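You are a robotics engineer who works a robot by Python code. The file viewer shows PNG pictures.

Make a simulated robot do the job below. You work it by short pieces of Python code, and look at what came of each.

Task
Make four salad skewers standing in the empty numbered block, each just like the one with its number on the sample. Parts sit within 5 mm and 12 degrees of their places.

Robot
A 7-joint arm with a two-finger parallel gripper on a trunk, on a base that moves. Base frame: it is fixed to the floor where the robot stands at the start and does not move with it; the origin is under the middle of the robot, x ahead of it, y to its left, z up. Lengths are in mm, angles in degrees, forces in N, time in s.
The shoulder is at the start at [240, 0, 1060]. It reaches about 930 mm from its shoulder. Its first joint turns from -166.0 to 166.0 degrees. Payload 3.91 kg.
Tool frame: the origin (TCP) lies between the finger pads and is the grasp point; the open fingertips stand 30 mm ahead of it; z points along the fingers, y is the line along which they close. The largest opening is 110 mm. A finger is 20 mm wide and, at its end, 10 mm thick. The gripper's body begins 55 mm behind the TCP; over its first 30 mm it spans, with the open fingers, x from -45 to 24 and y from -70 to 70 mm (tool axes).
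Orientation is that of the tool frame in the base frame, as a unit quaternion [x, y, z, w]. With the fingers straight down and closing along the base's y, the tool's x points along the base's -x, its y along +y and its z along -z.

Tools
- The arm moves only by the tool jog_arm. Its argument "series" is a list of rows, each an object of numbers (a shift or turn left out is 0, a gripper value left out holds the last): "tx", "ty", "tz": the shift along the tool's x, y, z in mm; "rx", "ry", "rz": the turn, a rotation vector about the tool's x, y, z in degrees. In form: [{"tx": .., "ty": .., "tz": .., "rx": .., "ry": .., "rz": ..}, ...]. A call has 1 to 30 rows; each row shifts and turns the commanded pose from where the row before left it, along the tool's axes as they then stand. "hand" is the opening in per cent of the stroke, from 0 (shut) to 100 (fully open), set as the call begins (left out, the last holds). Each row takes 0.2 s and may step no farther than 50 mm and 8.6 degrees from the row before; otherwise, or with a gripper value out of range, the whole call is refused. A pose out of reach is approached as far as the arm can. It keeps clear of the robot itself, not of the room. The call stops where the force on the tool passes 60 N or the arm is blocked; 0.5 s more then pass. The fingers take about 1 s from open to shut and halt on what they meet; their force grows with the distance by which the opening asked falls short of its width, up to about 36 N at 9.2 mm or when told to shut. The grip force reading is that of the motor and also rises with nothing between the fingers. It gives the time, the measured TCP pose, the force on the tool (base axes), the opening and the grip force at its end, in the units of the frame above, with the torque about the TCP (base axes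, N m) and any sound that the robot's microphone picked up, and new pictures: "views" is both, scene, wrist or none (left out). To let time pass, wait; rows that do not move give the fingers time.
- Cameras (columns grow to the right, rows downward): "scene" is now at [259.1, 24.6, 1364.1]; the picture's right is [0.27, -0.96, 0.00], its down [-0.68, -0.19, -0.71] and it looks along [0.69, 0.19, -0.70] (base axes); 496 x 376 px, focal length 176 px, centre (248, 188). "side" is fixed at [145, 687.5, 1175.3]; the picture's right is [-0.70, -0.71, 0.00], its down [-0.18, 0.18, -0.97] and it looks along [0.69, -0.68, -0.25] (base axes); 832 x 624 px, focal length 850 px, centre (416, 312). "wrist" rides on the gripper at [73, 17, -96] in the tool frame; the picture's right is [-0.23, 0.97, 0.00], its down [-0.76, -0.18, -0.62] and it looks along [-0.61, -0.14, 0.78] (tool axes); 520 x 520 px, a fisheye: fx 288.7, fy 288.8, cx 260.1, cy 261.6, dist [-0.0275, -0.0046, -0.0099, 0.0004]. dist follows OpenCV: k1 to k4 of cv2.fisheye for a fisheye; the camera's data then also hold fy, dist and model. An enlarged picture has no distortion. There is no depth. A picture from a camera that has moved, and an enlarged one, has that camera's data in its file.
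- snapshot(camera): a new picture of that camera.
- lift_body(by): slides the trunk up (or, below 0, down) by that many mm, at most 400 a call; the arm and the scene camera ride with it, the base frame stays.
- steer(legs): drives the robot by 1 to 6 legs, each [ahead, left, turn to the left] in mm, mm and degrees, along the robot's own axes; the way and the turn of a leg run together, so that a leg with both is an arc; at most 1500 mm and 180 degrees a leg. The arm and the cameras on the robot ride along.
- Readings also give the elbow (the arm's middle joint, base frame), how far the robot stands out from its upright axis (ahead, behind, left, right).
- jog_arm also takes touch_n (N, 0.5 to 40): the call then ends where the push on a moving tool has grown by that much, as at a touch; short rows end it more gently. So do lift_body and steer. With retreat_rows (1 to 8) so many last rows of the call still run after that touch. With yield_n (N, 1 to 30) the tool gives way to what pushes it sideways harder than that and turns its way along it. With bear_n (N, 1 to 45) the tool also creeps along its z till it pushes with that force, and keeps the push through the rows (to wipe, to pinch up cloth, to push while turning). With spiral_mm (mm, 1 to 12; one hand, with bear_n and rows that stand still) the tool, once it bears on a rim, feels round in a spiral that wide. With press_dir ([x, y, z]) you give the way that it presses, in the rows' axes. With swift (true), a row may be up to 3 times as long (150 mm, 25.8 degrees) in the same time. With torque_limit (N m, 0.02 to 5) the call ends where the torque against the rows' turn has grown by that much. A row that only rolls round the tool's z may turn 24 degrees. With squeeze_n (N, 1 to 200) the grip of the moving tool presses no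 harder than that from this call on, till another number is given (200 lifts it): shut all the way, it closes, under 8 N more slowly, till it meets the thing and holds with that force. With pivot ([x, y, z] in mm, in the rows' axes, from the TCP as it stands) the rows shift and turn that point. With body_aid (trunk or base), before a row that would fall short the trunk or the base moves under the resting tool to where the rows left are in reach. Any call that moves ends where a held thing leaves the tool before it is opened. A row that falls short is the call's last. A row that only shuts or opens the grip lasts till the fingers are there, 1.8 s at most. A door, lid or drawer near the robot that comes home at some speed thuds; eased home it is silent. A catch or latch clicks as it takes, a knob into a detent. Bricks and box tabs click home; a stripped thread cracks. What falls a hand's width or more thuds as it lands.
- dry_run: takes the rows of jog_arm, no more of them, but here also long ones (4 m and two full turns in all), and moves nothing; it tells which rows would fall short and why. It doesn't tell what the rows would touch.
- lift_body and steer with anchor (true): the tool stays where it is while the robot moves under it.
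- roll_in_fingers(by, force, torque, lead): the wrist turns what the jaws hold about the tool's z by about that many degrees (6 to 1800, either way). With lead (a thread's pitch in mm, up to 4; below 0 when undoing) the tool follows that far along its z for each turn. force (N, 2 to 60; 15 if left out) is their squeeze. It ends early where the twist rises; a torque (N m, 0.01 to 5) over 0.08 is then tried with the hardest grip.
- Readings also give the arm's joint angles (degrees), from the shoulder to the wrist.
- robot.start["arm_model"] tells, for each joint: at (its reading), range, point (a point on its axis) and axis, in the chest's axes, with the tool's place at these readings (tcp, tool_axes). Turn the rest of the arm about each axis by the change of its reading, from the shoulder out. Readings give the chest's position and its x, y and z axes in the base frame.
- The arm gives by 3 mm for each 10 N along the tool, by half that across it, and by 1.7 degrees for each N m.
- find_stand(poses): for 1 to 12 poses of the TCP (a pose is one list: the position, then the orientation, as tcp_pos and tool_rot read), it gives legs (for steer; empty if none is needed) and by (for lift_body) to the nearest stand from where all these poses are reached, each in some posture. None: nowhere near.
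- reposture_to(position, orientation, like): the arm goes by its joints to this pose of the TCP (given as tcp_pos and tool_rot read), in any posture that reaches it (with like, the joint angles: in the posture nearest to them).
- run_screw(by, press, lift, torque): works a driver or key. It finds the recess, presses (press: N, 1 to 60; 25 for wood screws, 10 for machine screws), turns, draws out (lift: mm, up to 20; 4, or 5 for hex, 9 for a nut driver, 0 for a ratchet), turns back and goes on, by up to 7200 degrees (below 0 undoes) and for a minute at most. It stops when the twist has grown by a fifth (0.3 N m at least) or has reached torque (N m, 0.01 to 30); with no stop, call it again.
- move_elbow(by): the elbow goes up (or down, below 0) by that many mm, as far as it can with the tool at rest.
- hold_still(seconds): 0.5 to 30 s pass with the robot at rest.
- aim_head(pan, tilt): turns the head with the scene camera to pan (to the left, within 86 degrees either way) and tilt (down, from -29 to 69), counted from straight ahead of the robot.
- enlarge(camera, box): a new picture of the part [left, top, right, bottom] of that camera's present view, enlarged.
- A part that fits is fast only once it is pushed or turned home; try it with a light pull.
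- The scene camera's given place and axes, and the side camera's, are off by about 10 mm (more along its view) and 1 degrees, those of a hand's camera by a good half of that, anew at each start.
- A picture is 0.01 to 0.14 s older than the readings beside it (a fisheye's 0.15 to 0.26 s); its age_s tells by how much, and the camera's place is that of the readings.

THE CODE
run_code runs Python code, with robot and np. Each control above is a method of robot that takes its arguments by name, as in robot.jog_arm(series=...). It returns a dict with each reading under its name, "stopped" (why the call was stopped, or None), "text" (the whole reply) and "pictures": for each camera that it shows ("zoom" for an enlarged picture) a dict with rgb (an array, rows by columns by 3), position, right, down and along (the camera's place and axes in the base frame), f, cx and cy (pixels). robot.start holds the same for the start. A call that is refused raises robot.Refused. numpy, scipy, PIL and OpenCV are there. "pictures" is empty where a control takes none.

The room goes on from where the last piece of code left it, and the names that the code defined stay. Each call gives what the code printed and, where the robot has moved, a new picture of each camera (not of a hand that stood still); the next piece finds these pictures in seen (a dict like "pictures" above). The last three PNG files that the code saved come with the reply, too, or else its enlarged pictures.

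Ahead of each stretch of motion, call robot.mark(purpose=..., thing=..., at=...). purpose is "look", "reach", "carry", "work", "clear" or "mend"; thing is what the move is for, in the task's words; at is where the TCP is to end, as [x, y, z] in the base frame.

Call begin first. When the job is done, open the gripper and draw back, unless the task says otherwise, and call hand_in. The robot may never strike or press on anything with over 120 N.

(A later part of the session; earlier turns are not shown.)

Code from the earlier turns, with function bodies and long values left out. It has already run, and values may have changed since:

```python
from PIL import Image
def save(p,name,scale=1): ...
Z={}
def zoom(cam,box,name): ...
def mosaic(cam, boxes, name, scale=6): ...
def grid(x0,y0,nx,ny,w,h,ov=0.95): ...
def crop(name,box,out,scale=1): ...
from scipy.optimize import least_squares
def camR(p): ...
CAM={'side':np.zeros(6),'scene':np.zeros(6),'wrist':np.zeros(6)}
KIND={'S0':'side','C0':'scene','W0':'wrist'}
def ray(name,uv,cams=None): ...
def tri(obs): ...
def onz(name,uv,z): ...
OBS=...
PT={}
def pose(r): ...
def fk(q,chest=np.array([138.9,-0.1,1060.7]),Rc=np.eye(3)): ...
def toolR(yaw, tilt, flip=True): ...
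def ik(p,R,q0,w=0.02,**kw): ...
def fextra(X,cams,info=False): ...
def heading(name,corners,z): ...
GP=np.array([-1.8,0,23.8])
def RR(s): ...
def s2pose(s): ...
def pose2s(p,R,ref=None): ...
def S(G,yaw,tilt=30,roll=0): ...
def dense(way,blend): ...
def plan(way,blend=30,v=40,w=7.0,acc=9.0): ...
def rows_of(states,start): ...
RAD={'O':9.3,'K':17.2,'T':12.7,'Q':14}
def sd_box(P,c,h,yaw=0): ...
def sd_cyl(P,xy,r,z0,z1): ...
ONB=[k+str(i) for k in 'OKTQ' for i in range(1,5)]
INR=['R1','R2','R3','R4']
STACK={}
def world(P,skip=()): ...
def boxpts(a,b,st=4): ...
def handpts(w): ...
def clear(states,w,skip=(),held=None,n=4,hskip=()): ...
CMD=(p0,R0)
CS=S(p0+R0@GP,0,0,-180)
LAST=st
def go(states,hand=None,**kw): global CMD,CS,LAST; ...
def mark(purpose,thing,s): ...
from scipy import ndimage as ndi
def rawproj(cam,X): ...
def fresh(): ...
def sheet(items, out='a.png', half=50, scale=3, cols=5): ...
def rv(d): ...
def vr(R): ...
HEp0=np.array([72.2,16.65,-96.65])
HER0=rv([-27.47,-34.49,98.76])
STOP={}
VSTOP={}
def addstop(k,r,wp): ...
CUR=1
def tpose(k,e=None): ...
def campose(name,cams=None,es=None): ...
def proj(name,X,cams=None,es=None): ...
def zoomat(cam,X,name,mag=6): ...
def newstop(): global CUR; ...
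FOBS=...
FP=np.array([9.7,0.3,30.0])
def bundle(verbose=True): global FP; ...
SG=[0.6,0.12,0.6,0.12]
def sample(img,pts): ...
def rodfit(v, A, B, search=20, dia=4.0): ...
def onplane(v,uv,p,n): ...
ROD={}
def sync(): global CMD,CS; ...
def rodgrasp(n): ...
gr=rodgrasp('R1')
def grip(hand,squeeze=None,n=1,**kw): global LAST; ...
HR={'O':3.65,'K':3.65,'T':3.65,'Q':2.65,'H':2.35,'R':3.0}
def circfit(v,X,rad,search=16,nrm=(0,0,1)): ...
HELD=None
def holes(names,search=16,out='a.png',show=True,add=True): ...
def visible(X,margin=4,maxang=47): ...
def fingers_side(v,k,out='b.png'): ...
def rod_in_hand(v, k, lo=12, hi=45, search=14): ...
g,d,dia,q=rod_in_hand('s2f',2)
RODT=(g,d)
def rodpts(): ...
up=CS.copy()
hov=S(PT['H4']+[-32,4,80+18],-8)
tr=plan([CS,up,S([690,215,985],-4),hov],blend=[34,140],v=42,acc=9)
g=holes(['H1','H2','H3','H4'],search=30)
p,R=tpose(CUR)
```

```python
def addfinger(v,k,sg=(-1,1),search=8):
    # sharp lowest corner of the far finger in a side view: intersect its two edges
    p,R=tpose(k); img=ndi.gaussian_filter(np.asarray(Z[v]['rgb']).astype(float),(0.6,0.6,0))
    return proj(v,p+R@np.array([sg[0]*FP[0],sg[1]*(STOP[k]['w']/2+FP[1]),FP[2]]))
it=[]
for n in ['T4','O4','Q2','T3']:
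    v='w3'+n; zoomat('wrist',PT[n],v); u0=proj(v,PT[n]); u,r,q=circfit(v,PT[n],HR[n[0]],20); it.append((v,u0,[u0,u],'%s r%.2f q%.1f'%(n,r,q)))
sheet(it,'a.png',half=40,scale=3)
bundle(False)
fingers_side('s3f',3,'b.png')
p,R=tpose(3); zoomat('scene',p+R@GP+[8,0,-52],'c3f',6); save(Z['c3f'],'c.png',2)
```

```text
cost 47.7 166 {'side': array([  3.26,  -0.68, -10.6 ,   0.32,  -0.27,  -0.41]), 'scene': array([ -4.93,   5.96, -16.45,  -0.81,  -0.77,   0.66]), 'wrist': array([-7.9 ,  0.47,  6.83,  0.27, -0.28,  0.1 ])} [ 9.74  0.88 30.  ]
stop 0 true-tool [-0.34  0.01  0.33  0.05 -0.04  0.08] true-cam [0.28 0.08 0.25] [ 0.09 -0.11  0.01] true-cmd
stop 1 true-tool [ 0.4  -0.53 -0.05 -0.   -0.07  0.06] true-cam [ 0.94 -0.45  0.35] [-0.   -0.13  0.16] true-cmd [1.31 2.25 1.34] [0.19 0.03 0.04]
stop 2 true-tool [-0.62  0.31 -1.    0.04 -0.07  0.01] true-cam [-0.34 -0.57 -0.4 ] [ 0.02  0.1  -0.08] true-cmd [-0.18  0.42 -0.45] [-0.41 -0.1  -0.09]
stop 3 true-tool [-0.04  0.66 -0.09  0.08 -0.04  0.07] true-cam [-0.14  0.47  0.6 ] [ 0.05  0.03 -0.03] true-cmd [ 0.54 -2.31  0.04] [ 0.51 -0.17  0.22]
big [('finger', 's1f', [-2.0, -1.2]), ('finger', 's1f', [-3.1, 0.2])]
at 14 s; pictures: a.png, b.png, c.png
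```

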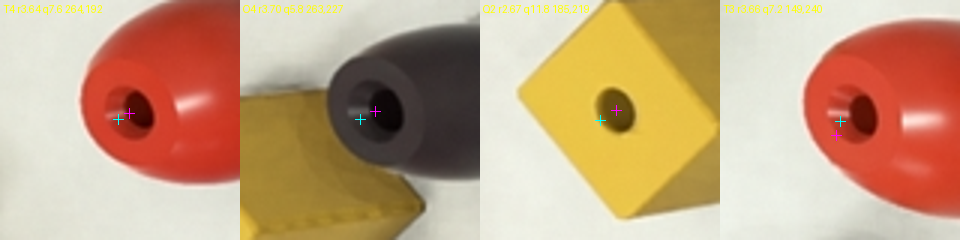

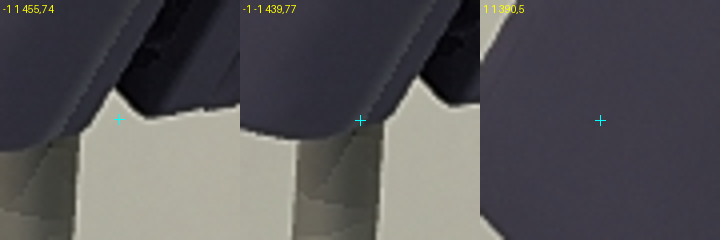

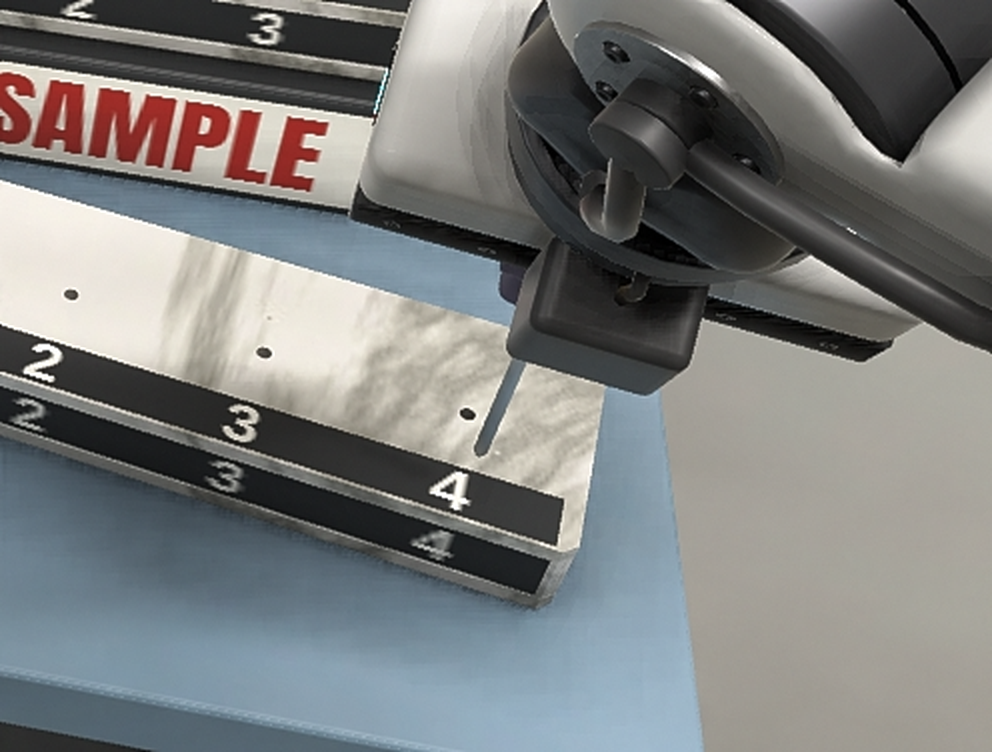

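```python
for (v,u0,(a,u),lab) in it[:3]: OBS[v[2:]][v]=tuple(u)
FOBS+=[('s3f',3,(-1,1),(491.7,103.7)),('s2f',2,(-1,1),(442.5,339))]
ch=[]
for n in list(OBS):
    if n[0] in 'HQOKT':
        for v in ('S0','W0','C0'):
            if v in OBS[n] and not (v=='C0' and n[0] in 'OKT'):
                X=onz(v,OBS[n][v],PT[n][2]); u,r,q=circfit(v,X,HR[n[0]],1); d=u-OBS[n][v]
                if np.abs(d).max()<1.6 and abs(r/HR[n[0]]-1)<0.12: OBS[n][v]=tuple(u)
                else: ch.append((n,v,d.round(1).tolist(),round(float(r),1)))
print(ch)
bundle()
def tipfit(v,A,B,a,b,up):
    # end of the rod along the fitted centre line (a,b); A is the expected end
    img=ndi.gaussian_filter(np.asarray(Z[v]['rgb']).astype(float),(0.7,0.7,0)); d=(b-a)/np.linalg.norm(b-a)*up
    e=proj(v,np.array(A)); e=a+d*np.dot(e-a,d); ss=np.arange(-22,22,0.25); I=sample(img,e+ss[:,None]*d)
    G=np.linalg.norm(I[6:]-I[:-6],axis=1); return e+d*ss[3+np.argmax(G)]
p,R=tpose(3); g,d,dia,q=rod_in_hand('s3f',3,12,74); print(g,d,np.degrees(np.arctan2(d[0],-d[2])),dia,q); RODT=(g,d)
a,b,_,_=rodfit('s3f',p+R@(g-d*12),p+R@(g-d*74),4); e=tipfit('s3f',p+R@(g-d*80),None,a,b,1); T=onplane('s3f',e,p,R[:,1]); print(e,T,np.dot(R.T@(T-p)-g,d))
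uh,r,q=circfit('c3f',PT['H4'],2.35,8); off=uh-proj('c3f',PT['H4']); print('scene off',off,r,q)
a2,b2,dia,q=rodfit('c3f',T+R@d*27,T+R@d*4,6); print(a2-off-proj('c3f',T+R@d*27),b2-off-proj('c3f',T+R@d*4),dia,q)
us,r,q=circfit('s3f',PT['H4'],2.35,8); print('side off',us-proj('s3f',PT['H4']))
print('world dir',np.degrees(np.arcsin((R@d)[:2])))
```

```text
[('K4', 'W0', [1.8, 1.9], 3.6), ('T1', 'W0', [1.1, 1.8], 3.6), ('T2', 'W0', [1.0, 2.2], 3.6), ('T4', 'W0', [1.6, 2.1], 3.6), ('O2', 'W0', [1.2, 2.2], 3.6), ('O3', 'W0', [1.6, 1.7], 3.6), ('O4', 'S0', [1.1, 2.4], 3.7), ('O4', 'W0', [1.3, 2.6], 3.7)]
cost 50.9 176 {'side': array([  3.33,  -1.2 , -10.36,   0.29,  -0.29,  -0.4 ]), 'scene': array([ -4.91,   5.76, -16.17,  -0.81,  -0.78,   0.65]), 'wrist': array([-7.95,  0.63,  6.8 ,  0.33, -0.27,  0.1 ])} [ 9.76  0.89 29.97]
stop 0 true-tool [-0.21  0.03  0.38  0.05 -0.08  0.06] true-cam [0.41 0.1  0.3 ] [ 0.09 -0.15 -0.01] true-cmd
stop 1 true-tool [ 0.38 -0.45 -0.04  0.   -0.06  0.07] true-cam [ 0.92 -0.37  0.37] [-0.   -0.12  0.17] true-cmd [1.29 2.33 1.35] [0.2  0.04 0.05]
stop 2 true-tool [-0.6   0.34 -1.06  0.04 -0.06  0.02] true-cam [-0.32 -0.53 -0.45] [ 0.02  0.1  -0.07] true-cmd [-0.16  0.46 -0.5 ] [-0.4  -0.09 -0.09]
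stop 3 true-tool [-0.17  0.52 -0.11  0.05 -0.09  0.06] true-cam [-0.27  0.33  0.58] [ 0.01 -0.02 -0.03] true-cmd [ 0.41 -2.45  0.02] [ 0.48 -0.22  0.22]
big [('O4', 'S0', [0.9, 1.8]), ('O4', 'W0', [0.5, 1.9]), ('finger', 'W0g', [-0.2, 1.9]), ('finger', 's1f', [-2.9, 0.8]), ('finger', 's3f', [-4.3, -0.2])]
{'O1': [842.9, 407.5, 851.2], 'K1': [794.5, 384.2, 845.0], 'K2': [745.8, 371.6, 845.0], 'K3': [686.8, 383.5, 845.0], 'K4': [842.6, 279.5, 845.0], 'T1': [802.3, 339.0, 852.1], 'T2': [758.3, 302.3, 852.1], 'T3': [791.0, 219.8, 852.1], 'T4': [673.2, 225.7, 852.1], 'O2': [865.6, 236.0, 851.2], 'O3': [777.0, 262.7, 851.1], 'O4': [727.0, 188.8, 851.2], 'Q1': [858.8, 197.8, 849.2], 'Q2': [726.3, 227.1, 849.2], 'Q3': [711.4, 325.2, 849.2], 'Q4': [669.4, 305.2, 849.2], 'H1': [713.5, 91.1, 851.0], 'H2': [704.7, 29.5, 850.9], 'H3': [696.0, -32.1, 850.9], 'H4': [687.2, -93.7, 850.9], 'R1': [930.7, 324.9, 849.4], 'R2': [932.0, 289.0, 849.4], 'R3': [933.2, 252.9, 849.4], 'R4': [934.5, 216.9, 849.4], 'tR1': [937.6, 325.0, 954.9], 'tR2': [938.7, 289.0, 954.9], 'tR3': [926.4, 252.6, 955.2], 'tR4': [941.2, 216.9, 954.8]}
[-2.01 -0.   23.68] [ 0.5  -0.   -0.87] 30.090402046028395 3.837184867286193 8.38578017322309
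[441.8  455.23] [654.81 -89.9  871.15] -78.55944872341868
scene off [-0.28 -0.21] 2.1383387752780916 15.899103946907257
[3.37 1.56] [3.37 1.56] 3.7493804973602067 10.585336224918695
side off [-0.17  0.1 ]
world dir [-0.13 -0.49]
at 14 s; pictures: none, as the robot has not moved
```

```python
p,R=tpose(3); g,d=RODT; top=p+R@(g+d*51.4)
zoomat('wrist',top,'w3top'); zoomat('wrist',p+R@[10,0,30],'w3f')
it=[('c3f',proj('c3f',T+R@d*10),[proj('c3f',T),proj('c3f',T+R@d*20),a2,b2,proj('c3f',PT['H4'])],'scene'),('w3top',proj('w3top',top),[proj('w3top',top)],'top')]
for sy in (1,-1):
    uv=proj('w3f',p+R@np.array([FP[0],sy*(STOP[3]['w']/2+FP[1]),FP[2]])); it.append(('w3f',uv,[uv],'f%d'%sy))
sheet(it,'a.png',half=50,scale=4,cols=2)
print(Z['c3f']['f'],Z['w3f']['f'])
```

```text
1058.8 1604.9
at 14 s; pictures: a.png
```

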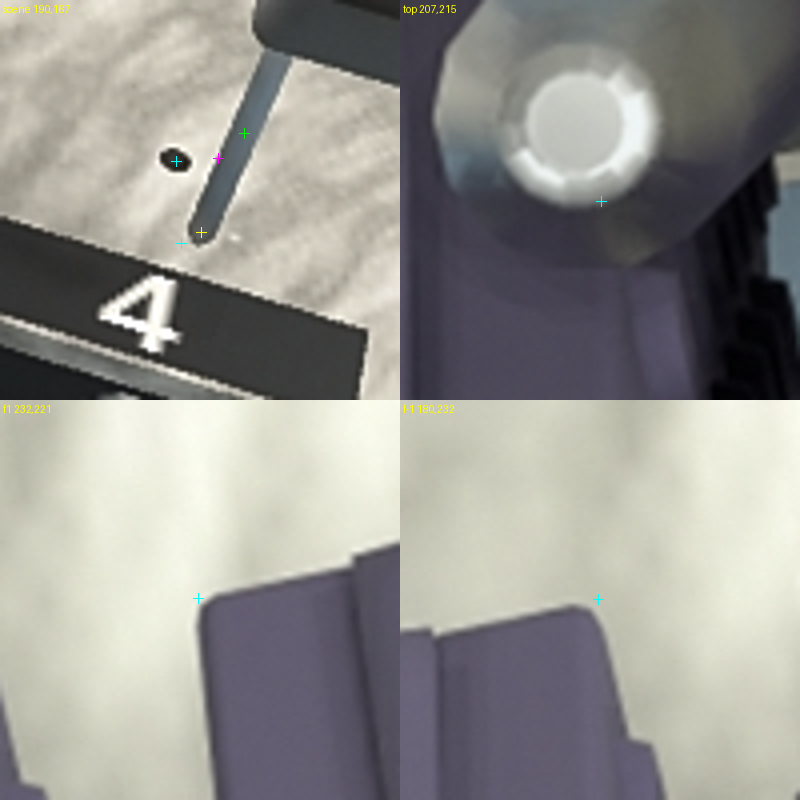

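```python
def plane_of(v,a,b):
    c,d1=ray(v,a); _,d2=ray(v,b); n=np.cross(d1,d2); return c,n/np.linalg.norm(n)
c1,n1=plane_of('s3f',a,b); c2,n2=plane_of('c3f',a2-off,b2-off)
T2=onplane('s3f',e,c2,n2); d2=np.cross(n1,n2); d2/=np.linalg.norm(d2)*np.sign(d2[2])
print('tip',T2,'dir',np.degrees(np.arcsin(d2[:2])),'scene tip pred',proj('c3f',T2)+off,'in tool',R.T@(T2-p), 'rel hole',T2-PT['H4'])
ut,r,q=circfit('w3top',top,0.93,26); print(ut,r,q)
c,dd=ray('w3top',ut); 
Tp=onplane('w3top',ut,c1,n1); print('top by wrist+side',Tp,R.T@(Tp-p))
Tp=onplane('w3top',ut,p,R[:,1]); print('top by wrist+midplane',Tp,R.T@(Tp-p))
print(STOP[3]['chest'],LAST['robot x, y, heading'],Z['c3f']['position'],Z['C0']['position'],Z['c3f']['along'],Z['C0']['along'],Z['c3f']['right'],Z['C0']['right'])
for k in range(4):
    s=STOP[k]; pp,Rr,_=fk(s['q'],s['chest']); pt,Rt=tpose(k); print(k,'true-fk',pt-pp,vr(Rt@Rr.T),s['chest'])
```

```text
tip [656.5  -92.45 870.15] dir [-0.25 -0.31] scene tip pred [239.3 227.4] in tool [-40.14   2.31  93.52] rel hole [-30.68   1.21  19.21]
[253.56 249.48] 0.837620918203488 8.813885983506541
top by wrist+side [ 655.73  -93.08 1019.87] [ 34.49   1.72 -36.28]
top by wrist+midplane [ 655.33  -91.13 1001.45] [ 24.66  -0.   -20.67]
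[ 140.8   -0.1 1060.1] [-0.2, 1.8, -0.1] [ 259.1   24.6 1363.6] [ 259.1   24.6 1364.1] [ 0.69  0.19 -0.7 ] [ 0.69  0.19 -0.7 ] [ 0.27 -0.96  0.  ] [ 0.27 -0.96  0.  ]
0 true-fk [ 0.81 -0.72 -0.85] [ 0.05 -0.11 -0.13] [ 138.9   -0.1 1060.7]
1 true-fk [ 0.27 -1.8  -0.2 ] [ 0.02 -0.11  0.08] [ 140.5    0.8 1061. ]
2 true-fk [-0.1  -1.05  0.07] [ 0.02 -0.04  0.05] [ 140.5    0.8 1061. ]
3 true-fk [-0.97  0.45 -0.53] [0.07 0.   0.  ] [ 140.8   -0.1 1060.1]
at 14 s; pictures: none, as the robot has not moved
```

```python
old={n:OBS[n]['w3'+n] for n in ['H1','H2','H3','H4']}
LAST=robot.hold_still(seconds=0.5); print(LAST['time'],LAST['tcp_pos'],LAST['tool_rot'],STOP[3]['p'],LAST['contact_force'])
newstop(); print(STOP[4]['pc'],STOP[3]['pc'])
STOP[4]['e']=np.concatenate([tpose(3)[0]-STOP[4]['p'],vr(tpose(3)[1]@STOP[4]['R'].T)])
g_=holes(['H1','H2','H3','H4'],search=30,show=False)
p,R=tpose(3); zoomat('side',p+R@GP+[8,0,-52],'s4f',6); print(rod_in_hand('s4f',3,12,74),RODT)
```

```text
14.2 [644.7, -89.8, 971.3] [0.963, -0.067, 0.259, 0.014] [644.7 -89.9 971.3] [-0.8, 0.2, -0.5]
[644.8  -89.58 970.6 ] [644.8  -89.71 970.61]
{'H1': ([-10.2, 5.3], np.float64(2.34), np.float64(12.9)), 'H2': ([-12.2, 6.5], np.float64(2.35), np.float64(12.1)), 'H3': ([-14.9, 7.2], np.float64(2.36), np.float64(11.2)), 'H4': ([-15.0, 8.1], np.float64(2.37), np.float64(13.4))}
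(array([-1.88, -0.  , 23.75]), array([ 0.5 ,  0.  , -0.86]), np.float64(3.832792275914123), np.float64(8.37031545218854)) (array([-2.01, -0.  , 23.68]), array([ 0.5 , -0.  , -0.87]))
at 14 s; pictures: scene, wrist, side, 127_zoom.png, 128_zoom.png, 129_zoom.png
```

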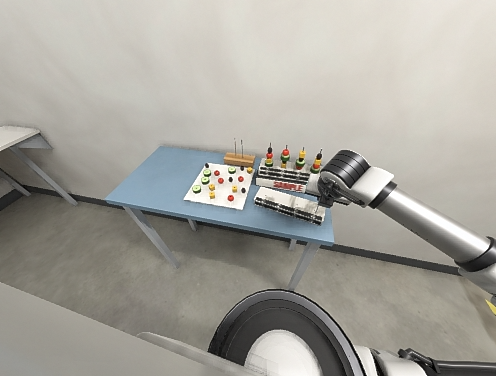

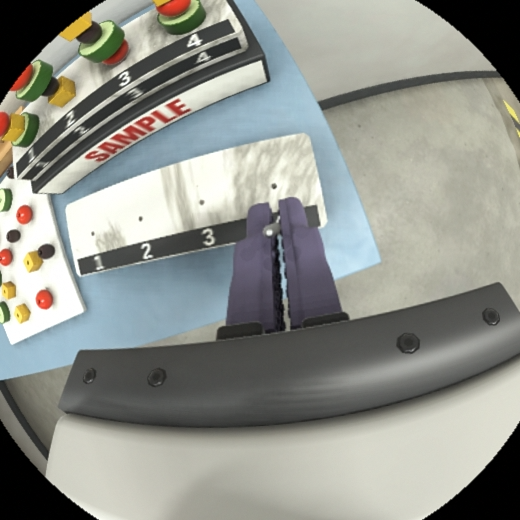

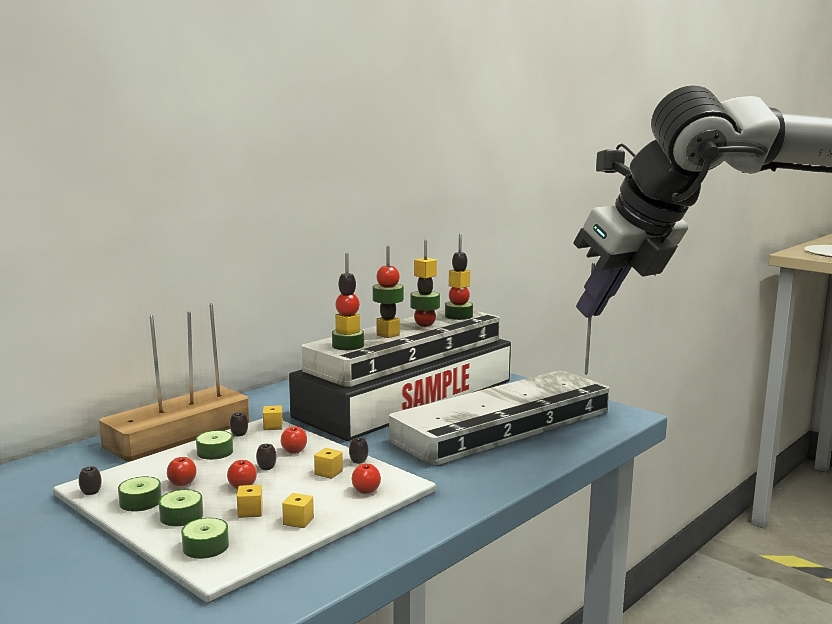

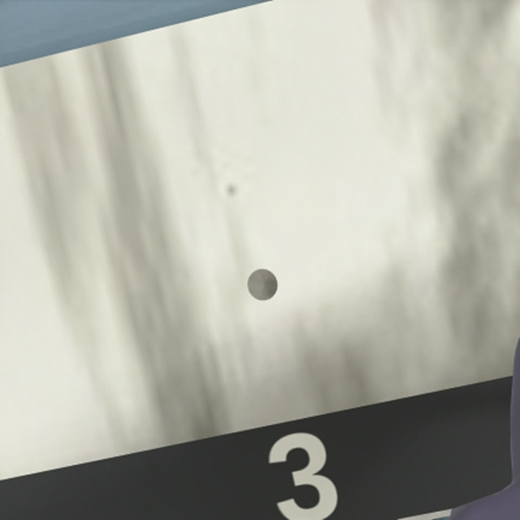

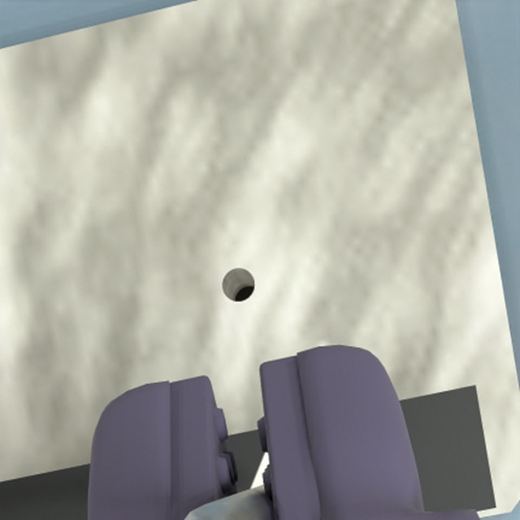

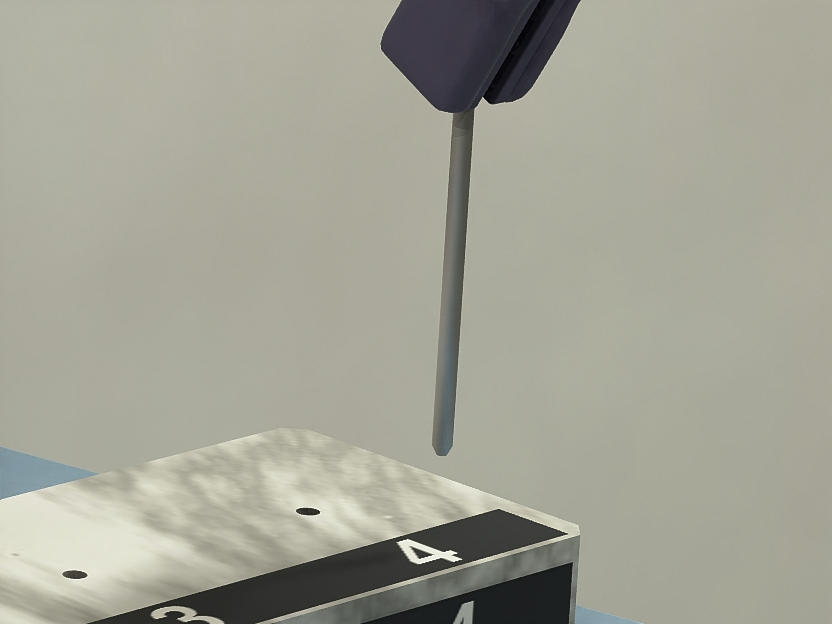

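```python
import copy
for k in (1,3):
    STOP[100+k]=copy.deepcopy(STOP[k]); STOP[100+k]['loose']=True
    for v in VSTOP:
        if VSTOP[v]==k and KIND[v]=='wrist': VSTOP[v]=100+k
FOBS=[(v,(101 if v=='w1f' else 4 if v=='s3f' else k),sg,uv) for v,k,sg,uv in FOBS]
FOBS+=[('w3f',103,(1,1),(232+197/4,221+(600-400)/4)),('w3f',103,(1,-1),(180+(596-400)/4,232+(601-400)/4))]
for n in ['K4','T1','T2','T4','O2','O3','O4']:
    X=onz('W0',OBS[n]['W0'],PT[n][2]); OBS[n]['W0']=tuple(circfit('W0',X,3.75,1)[0])
OBS['O4']['S0']=tuple(circfit('S0',onz('S0',OBS['O4']['S0'],PT['O4'][2]),3.75,1)[0])
import inspect
def bundle(verbose=True,last=5):
    global FP
    names=list(OBS); X0=np.array([PT[n] if n in PT else tri(OBS[n]) for n in names]); ks=['side','scene','wrist']
    sk=sorted({VSTOP[v] for n in names for v in OBS[n] if KIND[v]=='wrist'}|{f[1] for f in FOBS})
    x0=np.concatenate([CAM[k] for k in ks]+[FP]+[STOP[k]['e'] for k in sk]+[X0.ravel()]); o=21+6*len(sk)
    byv={}
    for i,n in enumerate(names):
        for v,uv in OBS[n].items(): byv.setdefault(v,[]).append((i,uv))
    def res(x,info=False):
        cams={k:x[6*i:6*i+6] for i,k in enumerate(ks)}; fp=x[18:21]; es={k:x[21+6*i:27+6*i] for i,k in enumerate(sk)}; X=x[o:].reshape(-1,3)
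        r=[];inf=[]
        for k,s in zip(ks,[1,1,0.6]): r+=[cams[k][:3]/(np.array([6,6,10])*s),cams[k][3:]/(0.7*s)]
        r+=[(fp-[9.8,0.7,30])/[0.3,0.3,0.3]]
        for k in sk:
            s=STOP[k]; p,R=tpose(k,es[k]); m=6 if s.get('loose') else 1
            r+=[(p-s['p'])/SG[0]/m,es[k][3:]/SG[1]/m,(p-s['pc'])/SG[2]/m,vr(R@s['Rc'].T)/SG[3]/m]
        for v,l in byv.items():
            e=proj(v,X[[i for i,_ in l]],cams,es)-np.array([u for _,u in l],float)
            r+=[(e/{'side':0.7,'scene':0.7,'wrist':0.7}[KIND[v]]).ravel()]; inf+=[(names[i],v,ee) for (i,_),ee in zip(l,e)]
        for v,k,(sx,sy),uv in FOBS:
            p,R=tpose(k,es[k]); e=proj(v,p+R@np.array([sx*fp[0],sy*(STOP[k]['w']/2+fp[1]),fp[2]]),cams,es)-uv
            r+=[e/{'side':1.5,'scene':1.5,'wrist':1.5}[KIND[v]]]; inf+=[('finger',v,e)]
        for g in 'OKTQHR':
            zs=np.array([X[i][2] for i,n in enumerate(names) if n[0]==g and len(n)==2]); r+=[(zs-zs.mean())/0.1]
        return inf if info else np.concatenate(r)
    s=least_squares(res,x0,method='lm')
    for i,k in enumerate(ks): CAM[k]=s.x[6*i:6*i+6]
    FP=s.x[18:21]
    for i,k in enumerate(sk): STOP[k]['e']=s.x[21+6*i:27+6*i]
    PT.update(dict(zip(names,s.x[o:].reshape(-1,3))))
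    print('cost',round(s.cost,1),len(s.fun)-len(x0),CAM,FP)
    for k in [k for k in sk if k<100][-last:]:
        t=STOP[k]; p,R=tpose(k)
        print('stop',k,'true-tool',t['e'],'true-cam',p-t['pc'],vr(R@t['Rc'].T),'true-cmd',*((p-t['cmd'][0],vr(R@t['cmd'][1].T)) if t['cmd'] else ()))
    inf=res(s.x,True); print('big',[(n,v,np.round(e,1).tolist()) for n,v,e in inf if np.abs(e).max()>1.8])
    if verbose: print({n:np.round(PT[n],1).tolist() for n in names})
bundle()
p,R=tpose(4); g,d,dia,q=rod_in_hand('s4f',4,12,74); RODT=(g,d); print(g,d,np.degrees(np.arctan2(d[0],-d[2])))
a,b,_,_=rodfit('s4f',p+R@(g-d*12),p+R@(g-d*74),4); e=tipfit('s4f',p+R@(g-d*80),None,a,b,1); T=onplane('s4f',e,p,R[:,1]); print('tip-hole',T-PT['H4'],np.dot(R.T@(T-p)-g,d))
def tiny(): Image.new('RGB',(8,8)).save('a.png')
tiny()
```

```text
cost 38.0 200 {'side': array([  2.8 ,  -1.21, -10.12,   0.29,  -0.28,  -0.38]), 'scene': array([ -5.4 ,   5.95, -14.91,  -0.77,  -0.78,   0.69]), 'wrist': array([-7.95,  0.43,  7.09,  0.27, -0.25,  0.15])} [ 9.72  0.83 29.96]
stop 0 true-tool [-0.06  0.46  0.23  0.01 -0.01  0.09] true-cam [0.57 0.54 0.16] [ 0.05 -0.08  0.02] true-cmd
stop 1 true-tool [-0.17 -0.17  0.26  0.    0.03 -0.05] true-cam [ 0.37 -0.09  0.66] [-0.   -0.04  0.05] true-cmd [0.74 2.61 1.65] [ 0.2   0.13 -0.07]
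stop 2 true-tool [-0.47  0.5  -0.94  0.07 -0.09  0.04] true-cam [-0.19 -0.38 -0.33] [ 0.04  0.08 -0.05] true-cmd [-0.04  0.61 -0.39] [-0.38 -0.12 -0.06]
stop 4 true-tool [ 0.09 -0.39 -0.41 -0.04 -0.05 -0.  ] true-cam [-0.01 -0.61  0.29] [-0.04  0.01 -0.06] true-cmd [ 0.67 -3.26 -0.28] [ 0.39 -0.18  0.15]
big [('finger', 's2f', [-1.8, 0.5])]
{'O1': [843.1, 407.7, 851.4], 'K1': [794.5, 384.5, 845.3], 'K2': [745.9, 371.9, 845.3], 'K3': [686.9, 383.9, 845.3], 'K4': [842.6, 279.9, 845.3], 'T1': [802.5, 339.2, 852.3], 'T2': [758.7, 302.7, 852.3], 'T3': [791.0, 220.2, 852.3], 'T4': [673.5, 226.2, 852.3], 'O2': [865.8, 236.3, 851.4], 'O3': [777.1, 263.2, 851.4], 'O4': [727.1, 189.2, 851.4], 'Q1': [858.9, 198.2, 849.4], 'Q2': [726.4, 227.5, 849.3], 'Q3': [711.7, 325.4, 849.4], 'Q4': [669.7, 305.5, 849.4], 'H1': [713.3, 91.8, 851.4], 'H2': [704.5, 30.4, 851.4], 'H3': [695.7, -30.9, 851.4], 'H4': [686.8, -92.3, 851.4], 'R1': [930.9, 325.2, 849.6], 'R2': [932.1, 289.3, 849.5], 'R3': [933.3, 253.2, 849.5], 'R4': [934.6, 217.2, 849.5], 'tR1': [937.7, 325.3, 955.1], 'tR2': [938.9, 289.3, 955.1], 'tR3': [926.6, 252.9, 955.2], 'tR4': [941.4, 217.2, 955.0]}
[-1.12 -0.   24.19] [ 0.5  -0.   -0.87] 30.004518407197274
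tip-hole [-30.67   1.31  19.14] -78.90469192989914
at 14 s; pictures: a.png
```

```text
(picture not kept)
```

```python
LROD=78.9
def rod_state(tip,yaw=-8):
    g,d=RODT; tilt=np.degrees(np.arctan2(d[0],-d[2])); R=toolR(yaw,tilt); p=np.array(tip)-R@(g-d*LROD)
    return S(p+R@GP,yaw,tilt)
def rest(tr,n=2): return list(tr)+[tr[-1]]*n
def rod_check(h,out='a.png'):
    # lower tip and lean of the held skewer relative to hole h, from the side and scene views
    p,R=tpose(CUR); g,d=RODT; T=p+R@(g-d*LROD); D=R@d; vs,vc='s%dr'%CUR,'c%dr'%CUR
    zoomat('side',T+[0,0,28],vs); zoomat('scene',T+[0,0,5],vc)
    a,b,dia,q=rodfit(vs,T+D*64,T+D*5,16); e=tipfit(vs,T,None,a,b,1)
    hn=[n for n in ['H1','H2','H3','H4'] if n not in STACK and n!=h and abs(int(n[1])-int(h[1]))==1]
    uh,r,qh=circfit(vc,PT[h],2.35,3); off=uh-proj(vc,PT[h])
    T1=onplane(vs,e,p,R[:,1]); 
    a2,b2,dia2,q2=rodfit(vc,T1+D*24,T1+D*5,6)
    c1,n1=plane_of(vs,a,b); c2,n2=plane_of(vc,a2-off,b2-off); T2=onplane(vs,e,c2,n2)
    A=onplane(vs,a,p,R[:,1]); B=onplane(vs,b,p,R[:,1]); D1=(A-B)/np.linalg.norm(A-B)
    print('tip-hole: side+pads',T1-PT[h],'side+scene',T2-PT[h],'lean',np.degrees(np.arcsin(D1[:2])),'q',round(q,1),round(dia,1),round(q2,1),round(dia2,1),'scene off',off,round(qh,1))
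    sheet([(vs,proj(vs,PT[h])-[0,15],[proj(vs,PT[h]),e],'side'),(vc,proj(vc,PT[h])-[0,15],[uh,a2,b2],'scene')],out,half=40,scale=4)
    return T1,T2,D1
sync()
tg=rod_state(PT['H4']+[0,0,4.5]); mid=tg.copy(); mid[2]+=11; mid[0]-=3
tr=plan([CS,mid,tg],blend=10,v=14,acc=5)
go(rest(tr[1:])); newstop(); T1,T2,D1=rod_check('H4')
```

```text
t 15.9 n 8 stop None G [686.14 -91.45 934.35] err [ 0.22  0.9  -0.37] [-0.38  0.29  0.17] F [0.5, 0.0, -0.4] w 2.6 22.1 elb [335.6, -345.2, 1106.7] 
tip-hole: side+pads [-0.41  0.09  0.86] side+scene [ 0.24 -0.84  0.47] lean [0.11 0.32] q 8.3 3.9 6.7 3.8 scene off [-0.02 -0.11] 14.0
at 16 s; pictures: scene, wrist, side, a.png
```

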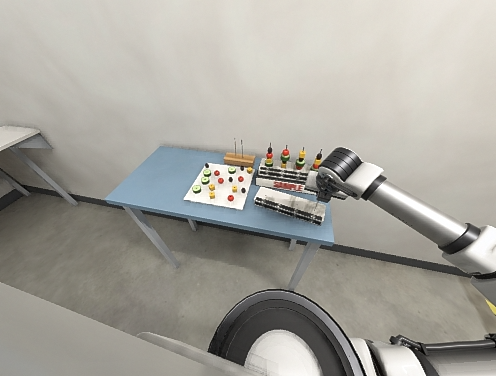

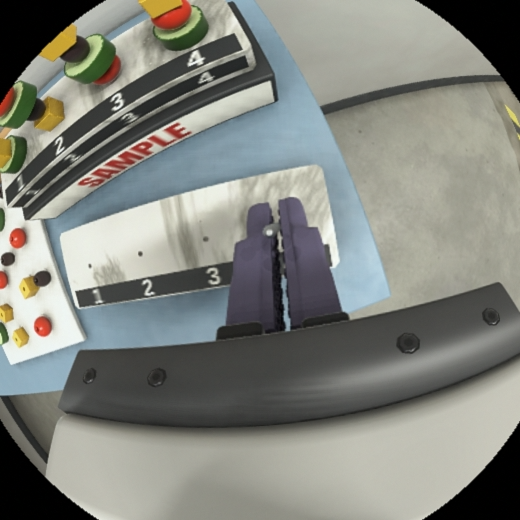

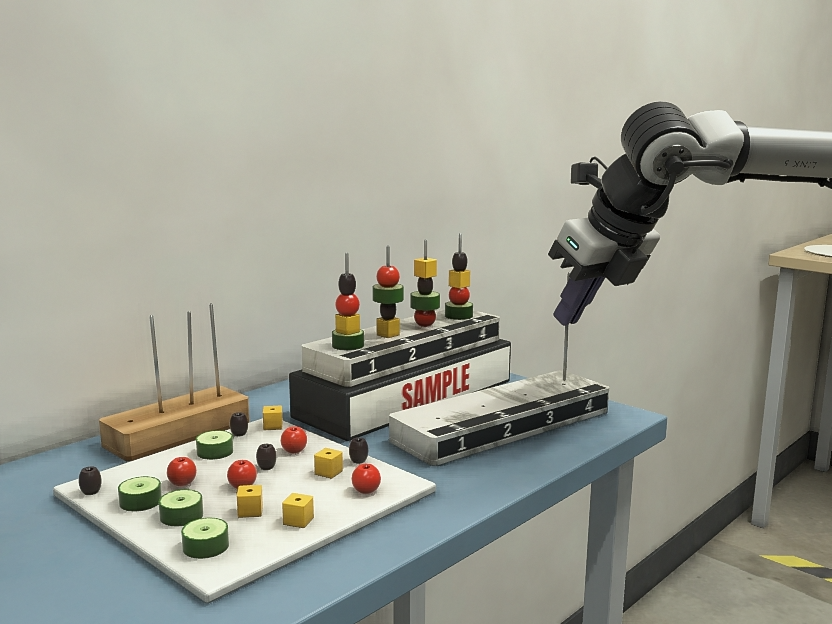

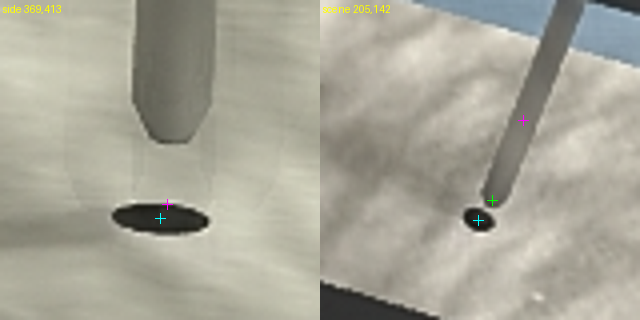

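```python
def pnp(got,extra=None,k=None):
    k=CUR if k is None else k; s=STOP[k]
    def res(e):
        p,R=tpose(k,e); r=[(p-s['p'])/0.5,e[3:]/0.07,(p-s['pc'])/0.5,vr(R@s['Rc'].T)/0.07]
        for n,(v,u,_,_) in got.items(): r.append((proj(v,PT[n],None,{k:e})-u)/0.9)
        if extra: r.append(extra(p,R))
        return np.concatenate(r)
    o=least_squares(res,s['e'],loss='soft_l1',f_scale=2); s['e']=o.x; p,R=tpose(k)
    print('pnp true-tool',o.x,'true-cmd',p-s['cmd'][0],vr(R@s['cmd'][1].T),'res',{n:np.round(proj(v,PT[n])-u,1).tolist() for n,(v,u,_,_) in got.items()})
def rod_check(h,out='a.png'):
    p,R=tpose(CUR); g,d=RODT; T=p+R@(g-d*LROD); D=R@d; vs,vc='s%dr'%CUR,'c%dr'%CUR
    zoomat('side',T+[0,0,28],vs); zoomat('scene',T+[0,0,5],vc)
    a,b,dia,q=rodfit(vs,T+D*64,T+D*5,16)
    uh,r,qh=circfit(vc,PT[h],2.35,3); off=uh-proj(vc,PT[h])
    A=onplane(vs,a,p,R[:,1]); B=onplane(vs,b,p,R[:,1]); D1=(A-B)/np.linalg.norm(A-B); T1=B+D1*(T[2]-B[2])/D1[2]
    a2,b2,dia2,q2=rodfit(vc,T1+D*24,T1+D*5,5)
    c1,n1=plane_of(vs,a,b); c2,n2=plane_of(vc,a2-off,b2-off)
    T2=np.linalg.solve(np.array([n1,n2,[0,0,1]]),[n1@c1,n2@c2,T[2]])
    print('tip-hole: hand',T-PT[h],'side+pads',T1-PT[h],'side+scene',T2-PT[h],'lean',np.degrees(np.arcsin(D1[:2])),'q',round(q,1),round(dia,1),round(q2,1),round(dia2,1),'scene off',off,round(qh,1))
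    sheet([(vs,proj(vs,PT[h])-[0,15],[proj(vs,PT[h]),proj(vs,T1)],'side'),(vc,proj(vc,PT[h])-[0,15],[uh,a2,b2],'scene')],out,half=40,scale=3)
    return T1,T2,D1
g_=holes(['H1','H2','H3'],show=False,add=False); pnp(g_)
T1,T2,D1=rod_check('H4')
```

```text
{'H1': ([-1.9, 1.9], np.float64(2.33), np.float64(12.7)), 'H2': ([-3.1, 2.4], np.float64(2.35), np.float64(11.0)), 'H3': ([-3.8, 2.9], np.float64(2.33), np.float64(6.0))}
pnp true-tool [ 0.62 -0.92 -0.46  0.06 -0.07  0.  ] true-cmd [ 0.84 -0.02 -0.84] [-0.32  0.21  0.18] res {'H1': [-0.3, -0.0], 'H2': [0.2, -0.1], 'H3': [0.3, -0.1]}
tip-hole: hand [ 0.47 -0.55  3.63] side+pads [ 0.03 -0.49  3.63] side+scene [ 0.37 -0.98  3.63] lean [0.08 0.34] q 8.3 3.9 6.8 3.8 scene off [-0.16 -0.13] 13.9
at 16 s; pictures: a.png
```

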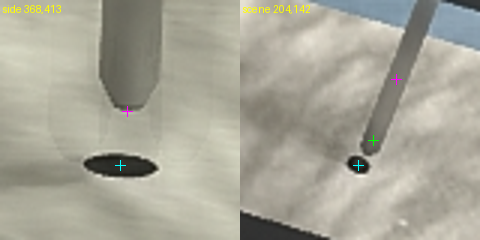

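```python
def descend(start,goal_xy,steps,first=1,end_xy=None):
    out=[]; s=start.copy(); tot=sum(steps); z=0
    for i,dz in enumerate(steps):
        s=s.copy(); s[2]-=dz; z+=dz; f=min(1,(i+1)/first)
        xy=np.array(goal_xy) if end_xy is None else np.array(goal_xy)+(np.array(end_xy)-goal_xy)*np.clip((z-sum(steps[:first]))/(tot-sum(steps[:first])),0,1)
        s[:2]=start[:2]+(xy-start[:2])*f; out.append(s)
    return out
sync(); off=np.array([0.3,-0.7]); z0=CS[2]-3.63
tr=descend(CS,CS[:2]-off,[1,1.5,2,2.5,3,4,4,3,2,1.5,1.2,1.2,1.2,1.2,1.0])
r=go(tr,touch_n=4); print('depth',z0-(pose(r)[0]+pose(r)[1]@GP)[2]); print(r['text'].split('\n')[0:2])
```

```text
t 19.8 n 15 stop stopped in row 15: the force on the tool changed by as much as was asked; the commanded pose now lies on the row's line, as far along as the tool got G [685.08 -91.23 905.81] err [-1.5   0.45  2.16] [-0.06 -0.26 -0.03] F [-0.1, 0.2, 0.3] w 2.6 22.3 elb [333.8, -349.8, 1087.8] 
depth 24.45670857148889
['time: 19.8', 'tcp_pos: [674.8, -89.8, 927.3]']
at 20 s; pictures: scene, wrist, side
```

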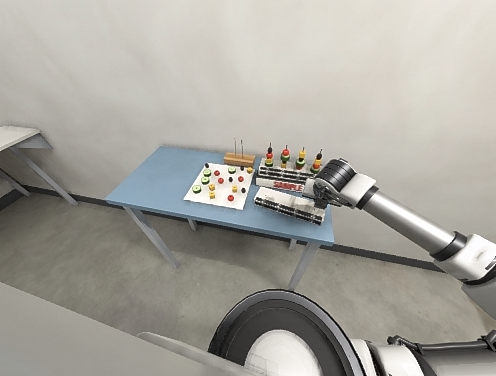

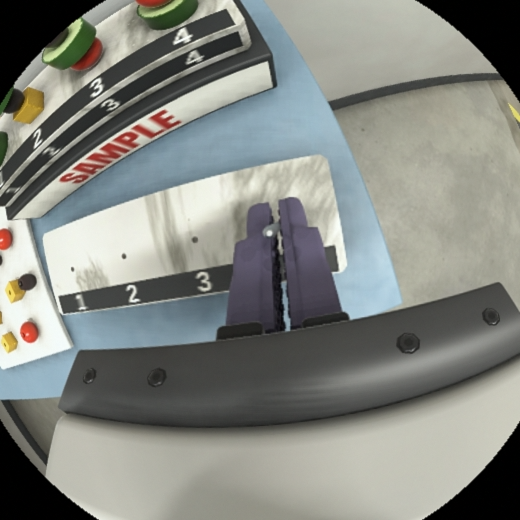

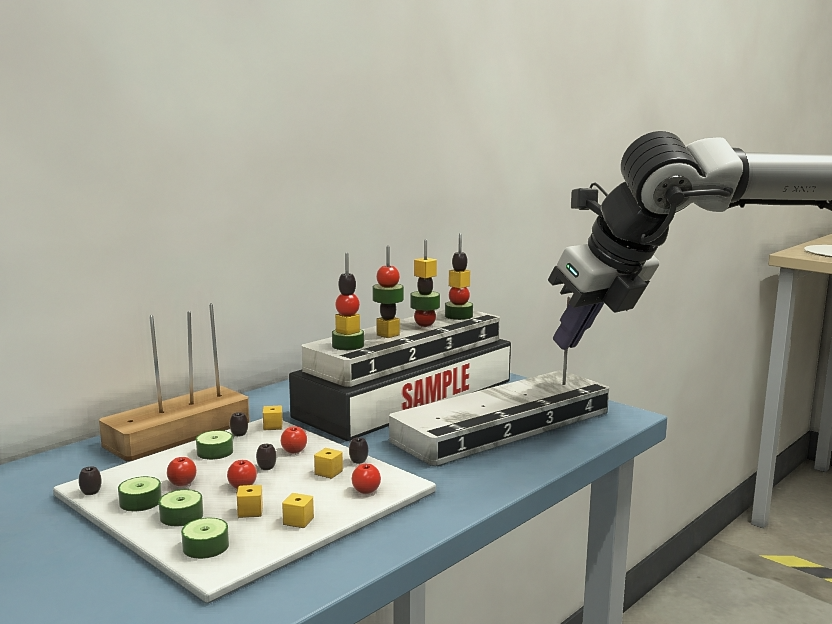

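```python
def fwd(yaw): return np.array([np.cos(np.radians(yaw)),np.sin(np.radians(yaw)),0])
def refit_rods():
    for n in INR:
        A=PT[n]+(PT['t'+n]-PT[n])*0.1; B=PT[n]+(PT['t'+n]-PT[n])*0.92
        a,b,dia,q=rodfit('S0',A,B,12)
        A=onplane('S0',a,PT[n],np.array([0,1,0])); B=onplane('S0',b,PT['t'+n],np.array([0,1,0])); d=(B-A)/np.linalg.norm(B-A)
        ROD[n]=(A+d*(PT[n][2]-A[2])/d[2],d)
refit_rods(); zb=PT['Q1'][2]-20; zt=PT['H1'][2]-30
def leave_to_rack(h,n):
    global gr
    back=CS.copy(); back[:3]+=-fwd(CS[3])*42+[0,0,42]
    mark('clear','skewer',back)
    grip(18); newstop(); STACK[h]=[]
    g_=holes([x for x in ['H1','H2','H3'] if x not in STACK],show=False,add=False); pnp(g_); sync()
    back=CS.copy(); back[:3]+=-fwd(CS[3])*42+[0,0,42]
    gr=rodgrasp(n); hov=gr.copy(); hov[:3]+=[-36,-2.5,34]; hov[4]=(30+gr[4])/2
    tr=plan([CS,back,S([690,max(CS[1]+130,200),975],-4),S([hov[0]-70,hov[1]-8,975],0),hov],blend=[22,120,60],v=44,acc=10)
    print(len(tr),clear(tr,18,n=5))
    mark('reach','skewer',gr)
    go(rest(tr[1:])); newstop()
    g_=holes([x for x in ['R1','R2','R3','R4','O1','O2','Q1','K4','T1'] if x not in INR or x==n]+['t'+x for x in INR],add=False); pnp(g_); sync()
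leave_to_rack('H4','R2')
```

```text
t 20.6 grip stop None G [684.38 -90.83 906.61] F [-0.7, -0.2, -0.3] w 18.2 0.1 []
{'H1': ([-0.2, 2.5], np.float64(2.34), np.float64(13.0)), 'H2': ([0.5, 2.6], np.float64(2.36), np.float64(11.9)), 'H3': ([3.0, 2.8], np.float64(2.36), np.float64(6.6))}
pnp true-tool [ 0.15  0.21 -0.35 -0.02 -0.04  0.02] true-cmd [-2.06  1.05  2.61] [-0.09 -0.31 -0.01] res {'H1': [0.5, -0.5], 'H2': [0.5, -0.1], 'H3': [-1.0, 0.1]}
21 [('H4', 4.6), ('R2', 14.8), ('R3', 19.7), ('block', 45.4), ('wall', 47.9)]
t 25.1 n 22 stop None G [901.87 284.88 940.02] err [ 1.81 -1.88  1.55] [ 0.08 -0.07 -0.33] F [-0.1, -0.2, -0.5] w 18.2 0.0 elb [596.4, -14.6, 1125.4] 
{'R1': ([2.4, -2.7], np.float64(2.96), np.float64(7.9)), 'R2': ([3.5, -2.4], np.float64(2.99), np.float64(5.5)), 'O1': ([0.3, -0.3], np.float64(3.75), np.float64(8.1)), 'Q1': ([1.3, -0.7], np.float64(2.79), np.float64(10.8)), 'K4': ([1.1, -0.7], np.float64(3.77), np.float64(7.2)), 'tR2': ([3.6, -5.1], np.float64(1.04), np.float64(7.1)), 'tR3': ([10.4, -3.4], np.float64(0.79), np.float64(8.7)), 'tR4': ([5.1, -3.1], np.float64(0.98), np.float64(7.6))}
pnp true-tool [-0.41  0.79 -0.75  0.02  0.04  0.07] true-cmd [ 1.4  -1.09  0.79] [ 0.1  -0.03 -0.27] res {'R1': [-0.6, 0.5], 'R2': [-1.1, 0.2], 'O1': [-0.1, -0.6], 'Q1': [1.4, -0.0], 'K4': [1.1, -0.2], 'tR2': [1.2, 0.5], 'tR3': [-4.1, -0.4], 'tR4': [0.4, 0.1]}
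at 25 s; pictures: scene, wrist, side, a.png
```

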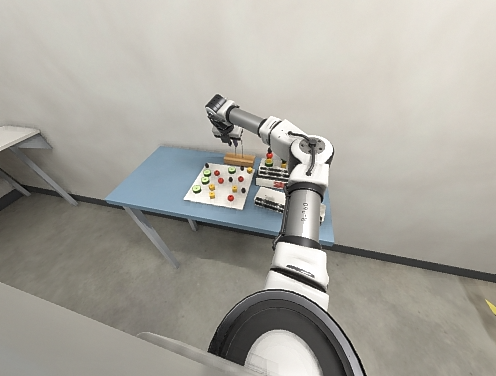

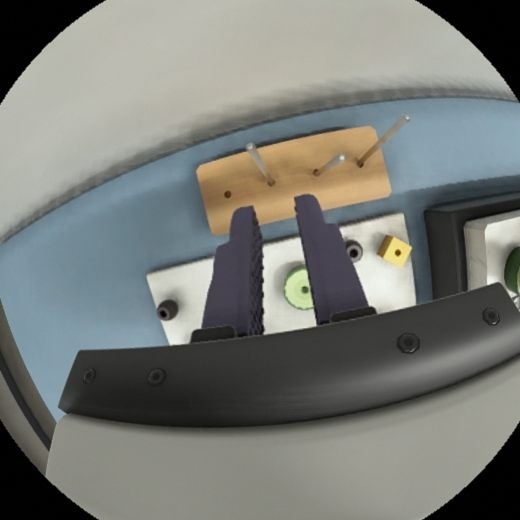

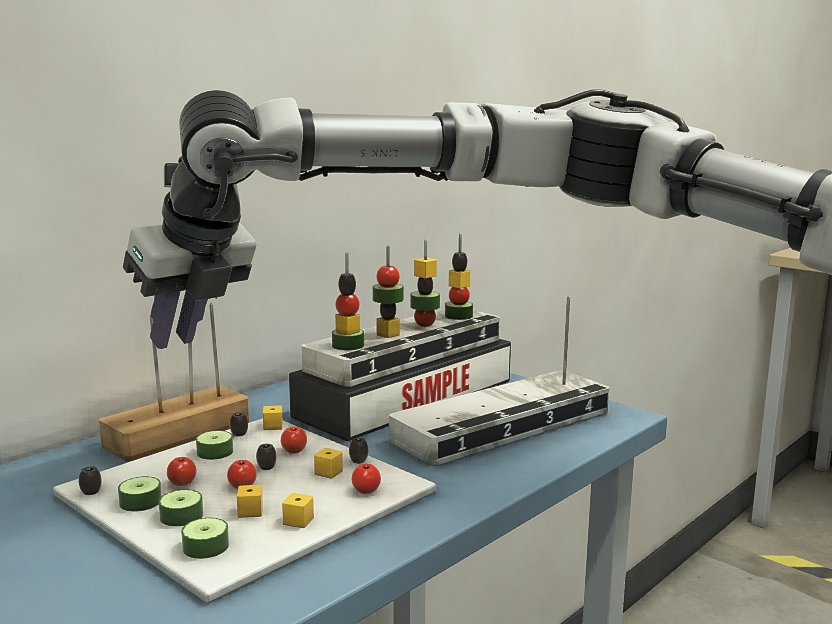

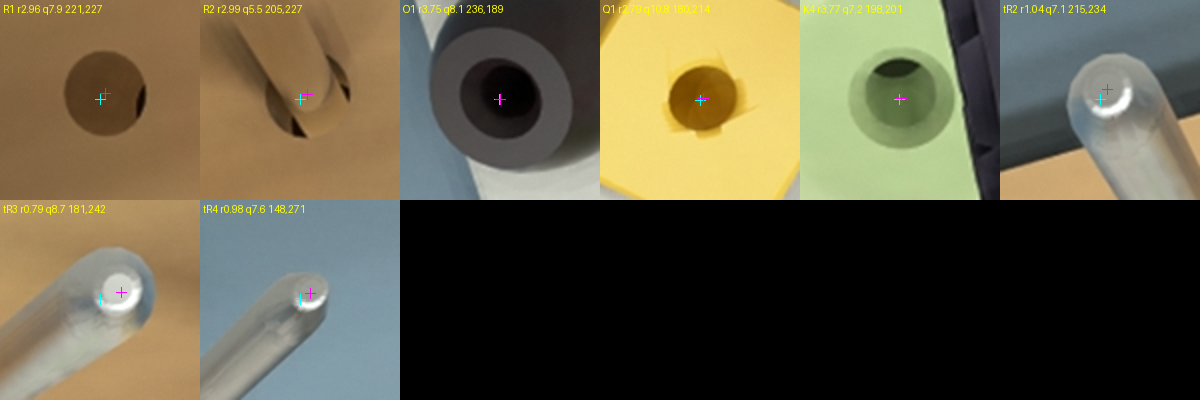

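```python
def fetch_rod(n,h,bias=(0,0,0)):
    global RODT,LROD
    gr=rodgrasp(n); tr=plan([CS,gr],v=18,acc=7); print(clear(tr,18))
    go(tr[1:]); grip(0,20); newstop(); INR.remove(n)
    g_=holes([x for x in ['R1','R2','R3','R4','O1','O2','Q1','K4'] if x not in INR and x!=n]+['t'+x for x in INR],add=False,show=False); pnp(g_); sync()
    p,R=tpose(CUR); RODT=(GP.copy(),R.T@ROD[n][1]); v='s%df'%CUR; zoomat('side',p+R@GP+[0,0,-25],v)
    g,d,dia,q=rod_in_hand(v,CUR); RODT=(g,d); LROD=(p+R@g)[2]-(PT['t'+n][2]-130); print('in hand',g,np.degrees(np.arctan2(d[0],-d[2])),dia,q,LROD)
    up=CS.copy(); up[:3]+=ROD[n][1]*72
    tg=rod_state(PT[h]+[0,0,11]+np.array(bias)); ab=tg.copy(); ab[2]+=30
    tr=plan([CS,up,S([735,max(215,tg[1]+110),985],-4),ab,tg],blend=[34,100,26],v=42,acc=9)
    print(len(tr),clear(tr[3:],4,held=rodpts(),hskip=('rack','table'),n=5))
    mark('carry','skewer',rod_state(PT[h]-[0,0,25]))
    go(rest(tr[1:])); return rod_look(h)
def rod_look(h):
    global RODT
    newstop(); g_=holes([x for x in ['H1','H2','H3','H4'] if x not in STACK and x!=h]+[x for x in ['T4','O4','Q2'] if x in ONB],show=False,add=False); pnp(g_); sync()
    return rod_check(h)
T1,T2,D1=fetch_rod('R2','H3')
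```

```text
[('R2', 2.4), ('R3', 6.6), ('wall', 7.3), ('R4', 30.4)]
t 26.6 n 6 stop None G [934.43 290.04 902.65] err [-1.59  0.72 -1.81] [ 0.14  0.02 -0.08] F [0.2, -0.6, -0.2] w 18.2 0.0 elb [601.9, 17.4, 1101.1] 
t 27.8 grip stop None G [936.45 288.85 903.31] F [-0.3, -0.5, 0.4] w 2.9 35.8 []
{'tR3': ([15.8, 1.1], np.float64(0.88), np.float64(8.0)), 'tR4': ([8.7, 1.2], np.float64(0.79), np.float64(9.6))}
pnp true-tool [-0.19  0.64 -0.51  0.05 -0.    0.01] true-cmd [ 0.32  0.16 -1.63] [0.16 0.24 0.03] res {'tR3': [-0.3, 0.3], 'tR4': [0.0, -0.7]}
in hand [-2.09  0.   23.64] 29.50808734835898 3.875613865153451 5.55514516603387 77.73400730287324
21 [('wall', 4.2), ('held-block', 8.7), ('R3', 15.3), ('held-R3', 27.3), ('H4', 42.2)]
t 32.3 n 22 stop None G [695.71 -32.36 942.88] err [-0.25 -1.32  2.81] [-0.17  0.14  0.13] F [0.3, 0.1, 0.2] w 2.9 22.3 elb [391.8, -320.3, 1132.9] 
{'H1': ([-4.1, -0.9], np.float64(2.36), np.float64(10.4)), 'H2': ([-4.6, -1.6], np.float64(2.35), np.float64(5.8)), 'T4': ([-2.7, 0.6], np.float64(3.68), np.float64(7.6)), 'O4': ([-3.0, -0.0], np.float64(3.74), np.float64(5.7)), 'Q2': ([-2.4, 0.1], np.float64(2.69), np.float64(11.9))}
pnp true-tool [-0.37 -0.51 -0.71 -0.04  0.07 -0.  ] true-cmd [-0.61 -1.83  2.1 ] [-0.21  0.21  0.12] res {'H1': [0.2, 0.2], 'H2': [0.4, 0.4], 'T4': [0.2, -0.5], 'O4': [-0.1, -0.2], 'Q2': [-0.3, -0.2]}
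tip-hole: hand [-0.98 -2.18 13.07] side+pads [-0.67 -2.22 13.07] side+scene [-0.89 -1.93 13.07] lean [0.12 0.22] q 8.3 3.9 9.0 3.7 scene off [-0.04 -0.08] 14.0
at 32 s; pictures: scene, wrist, side, a.png
```

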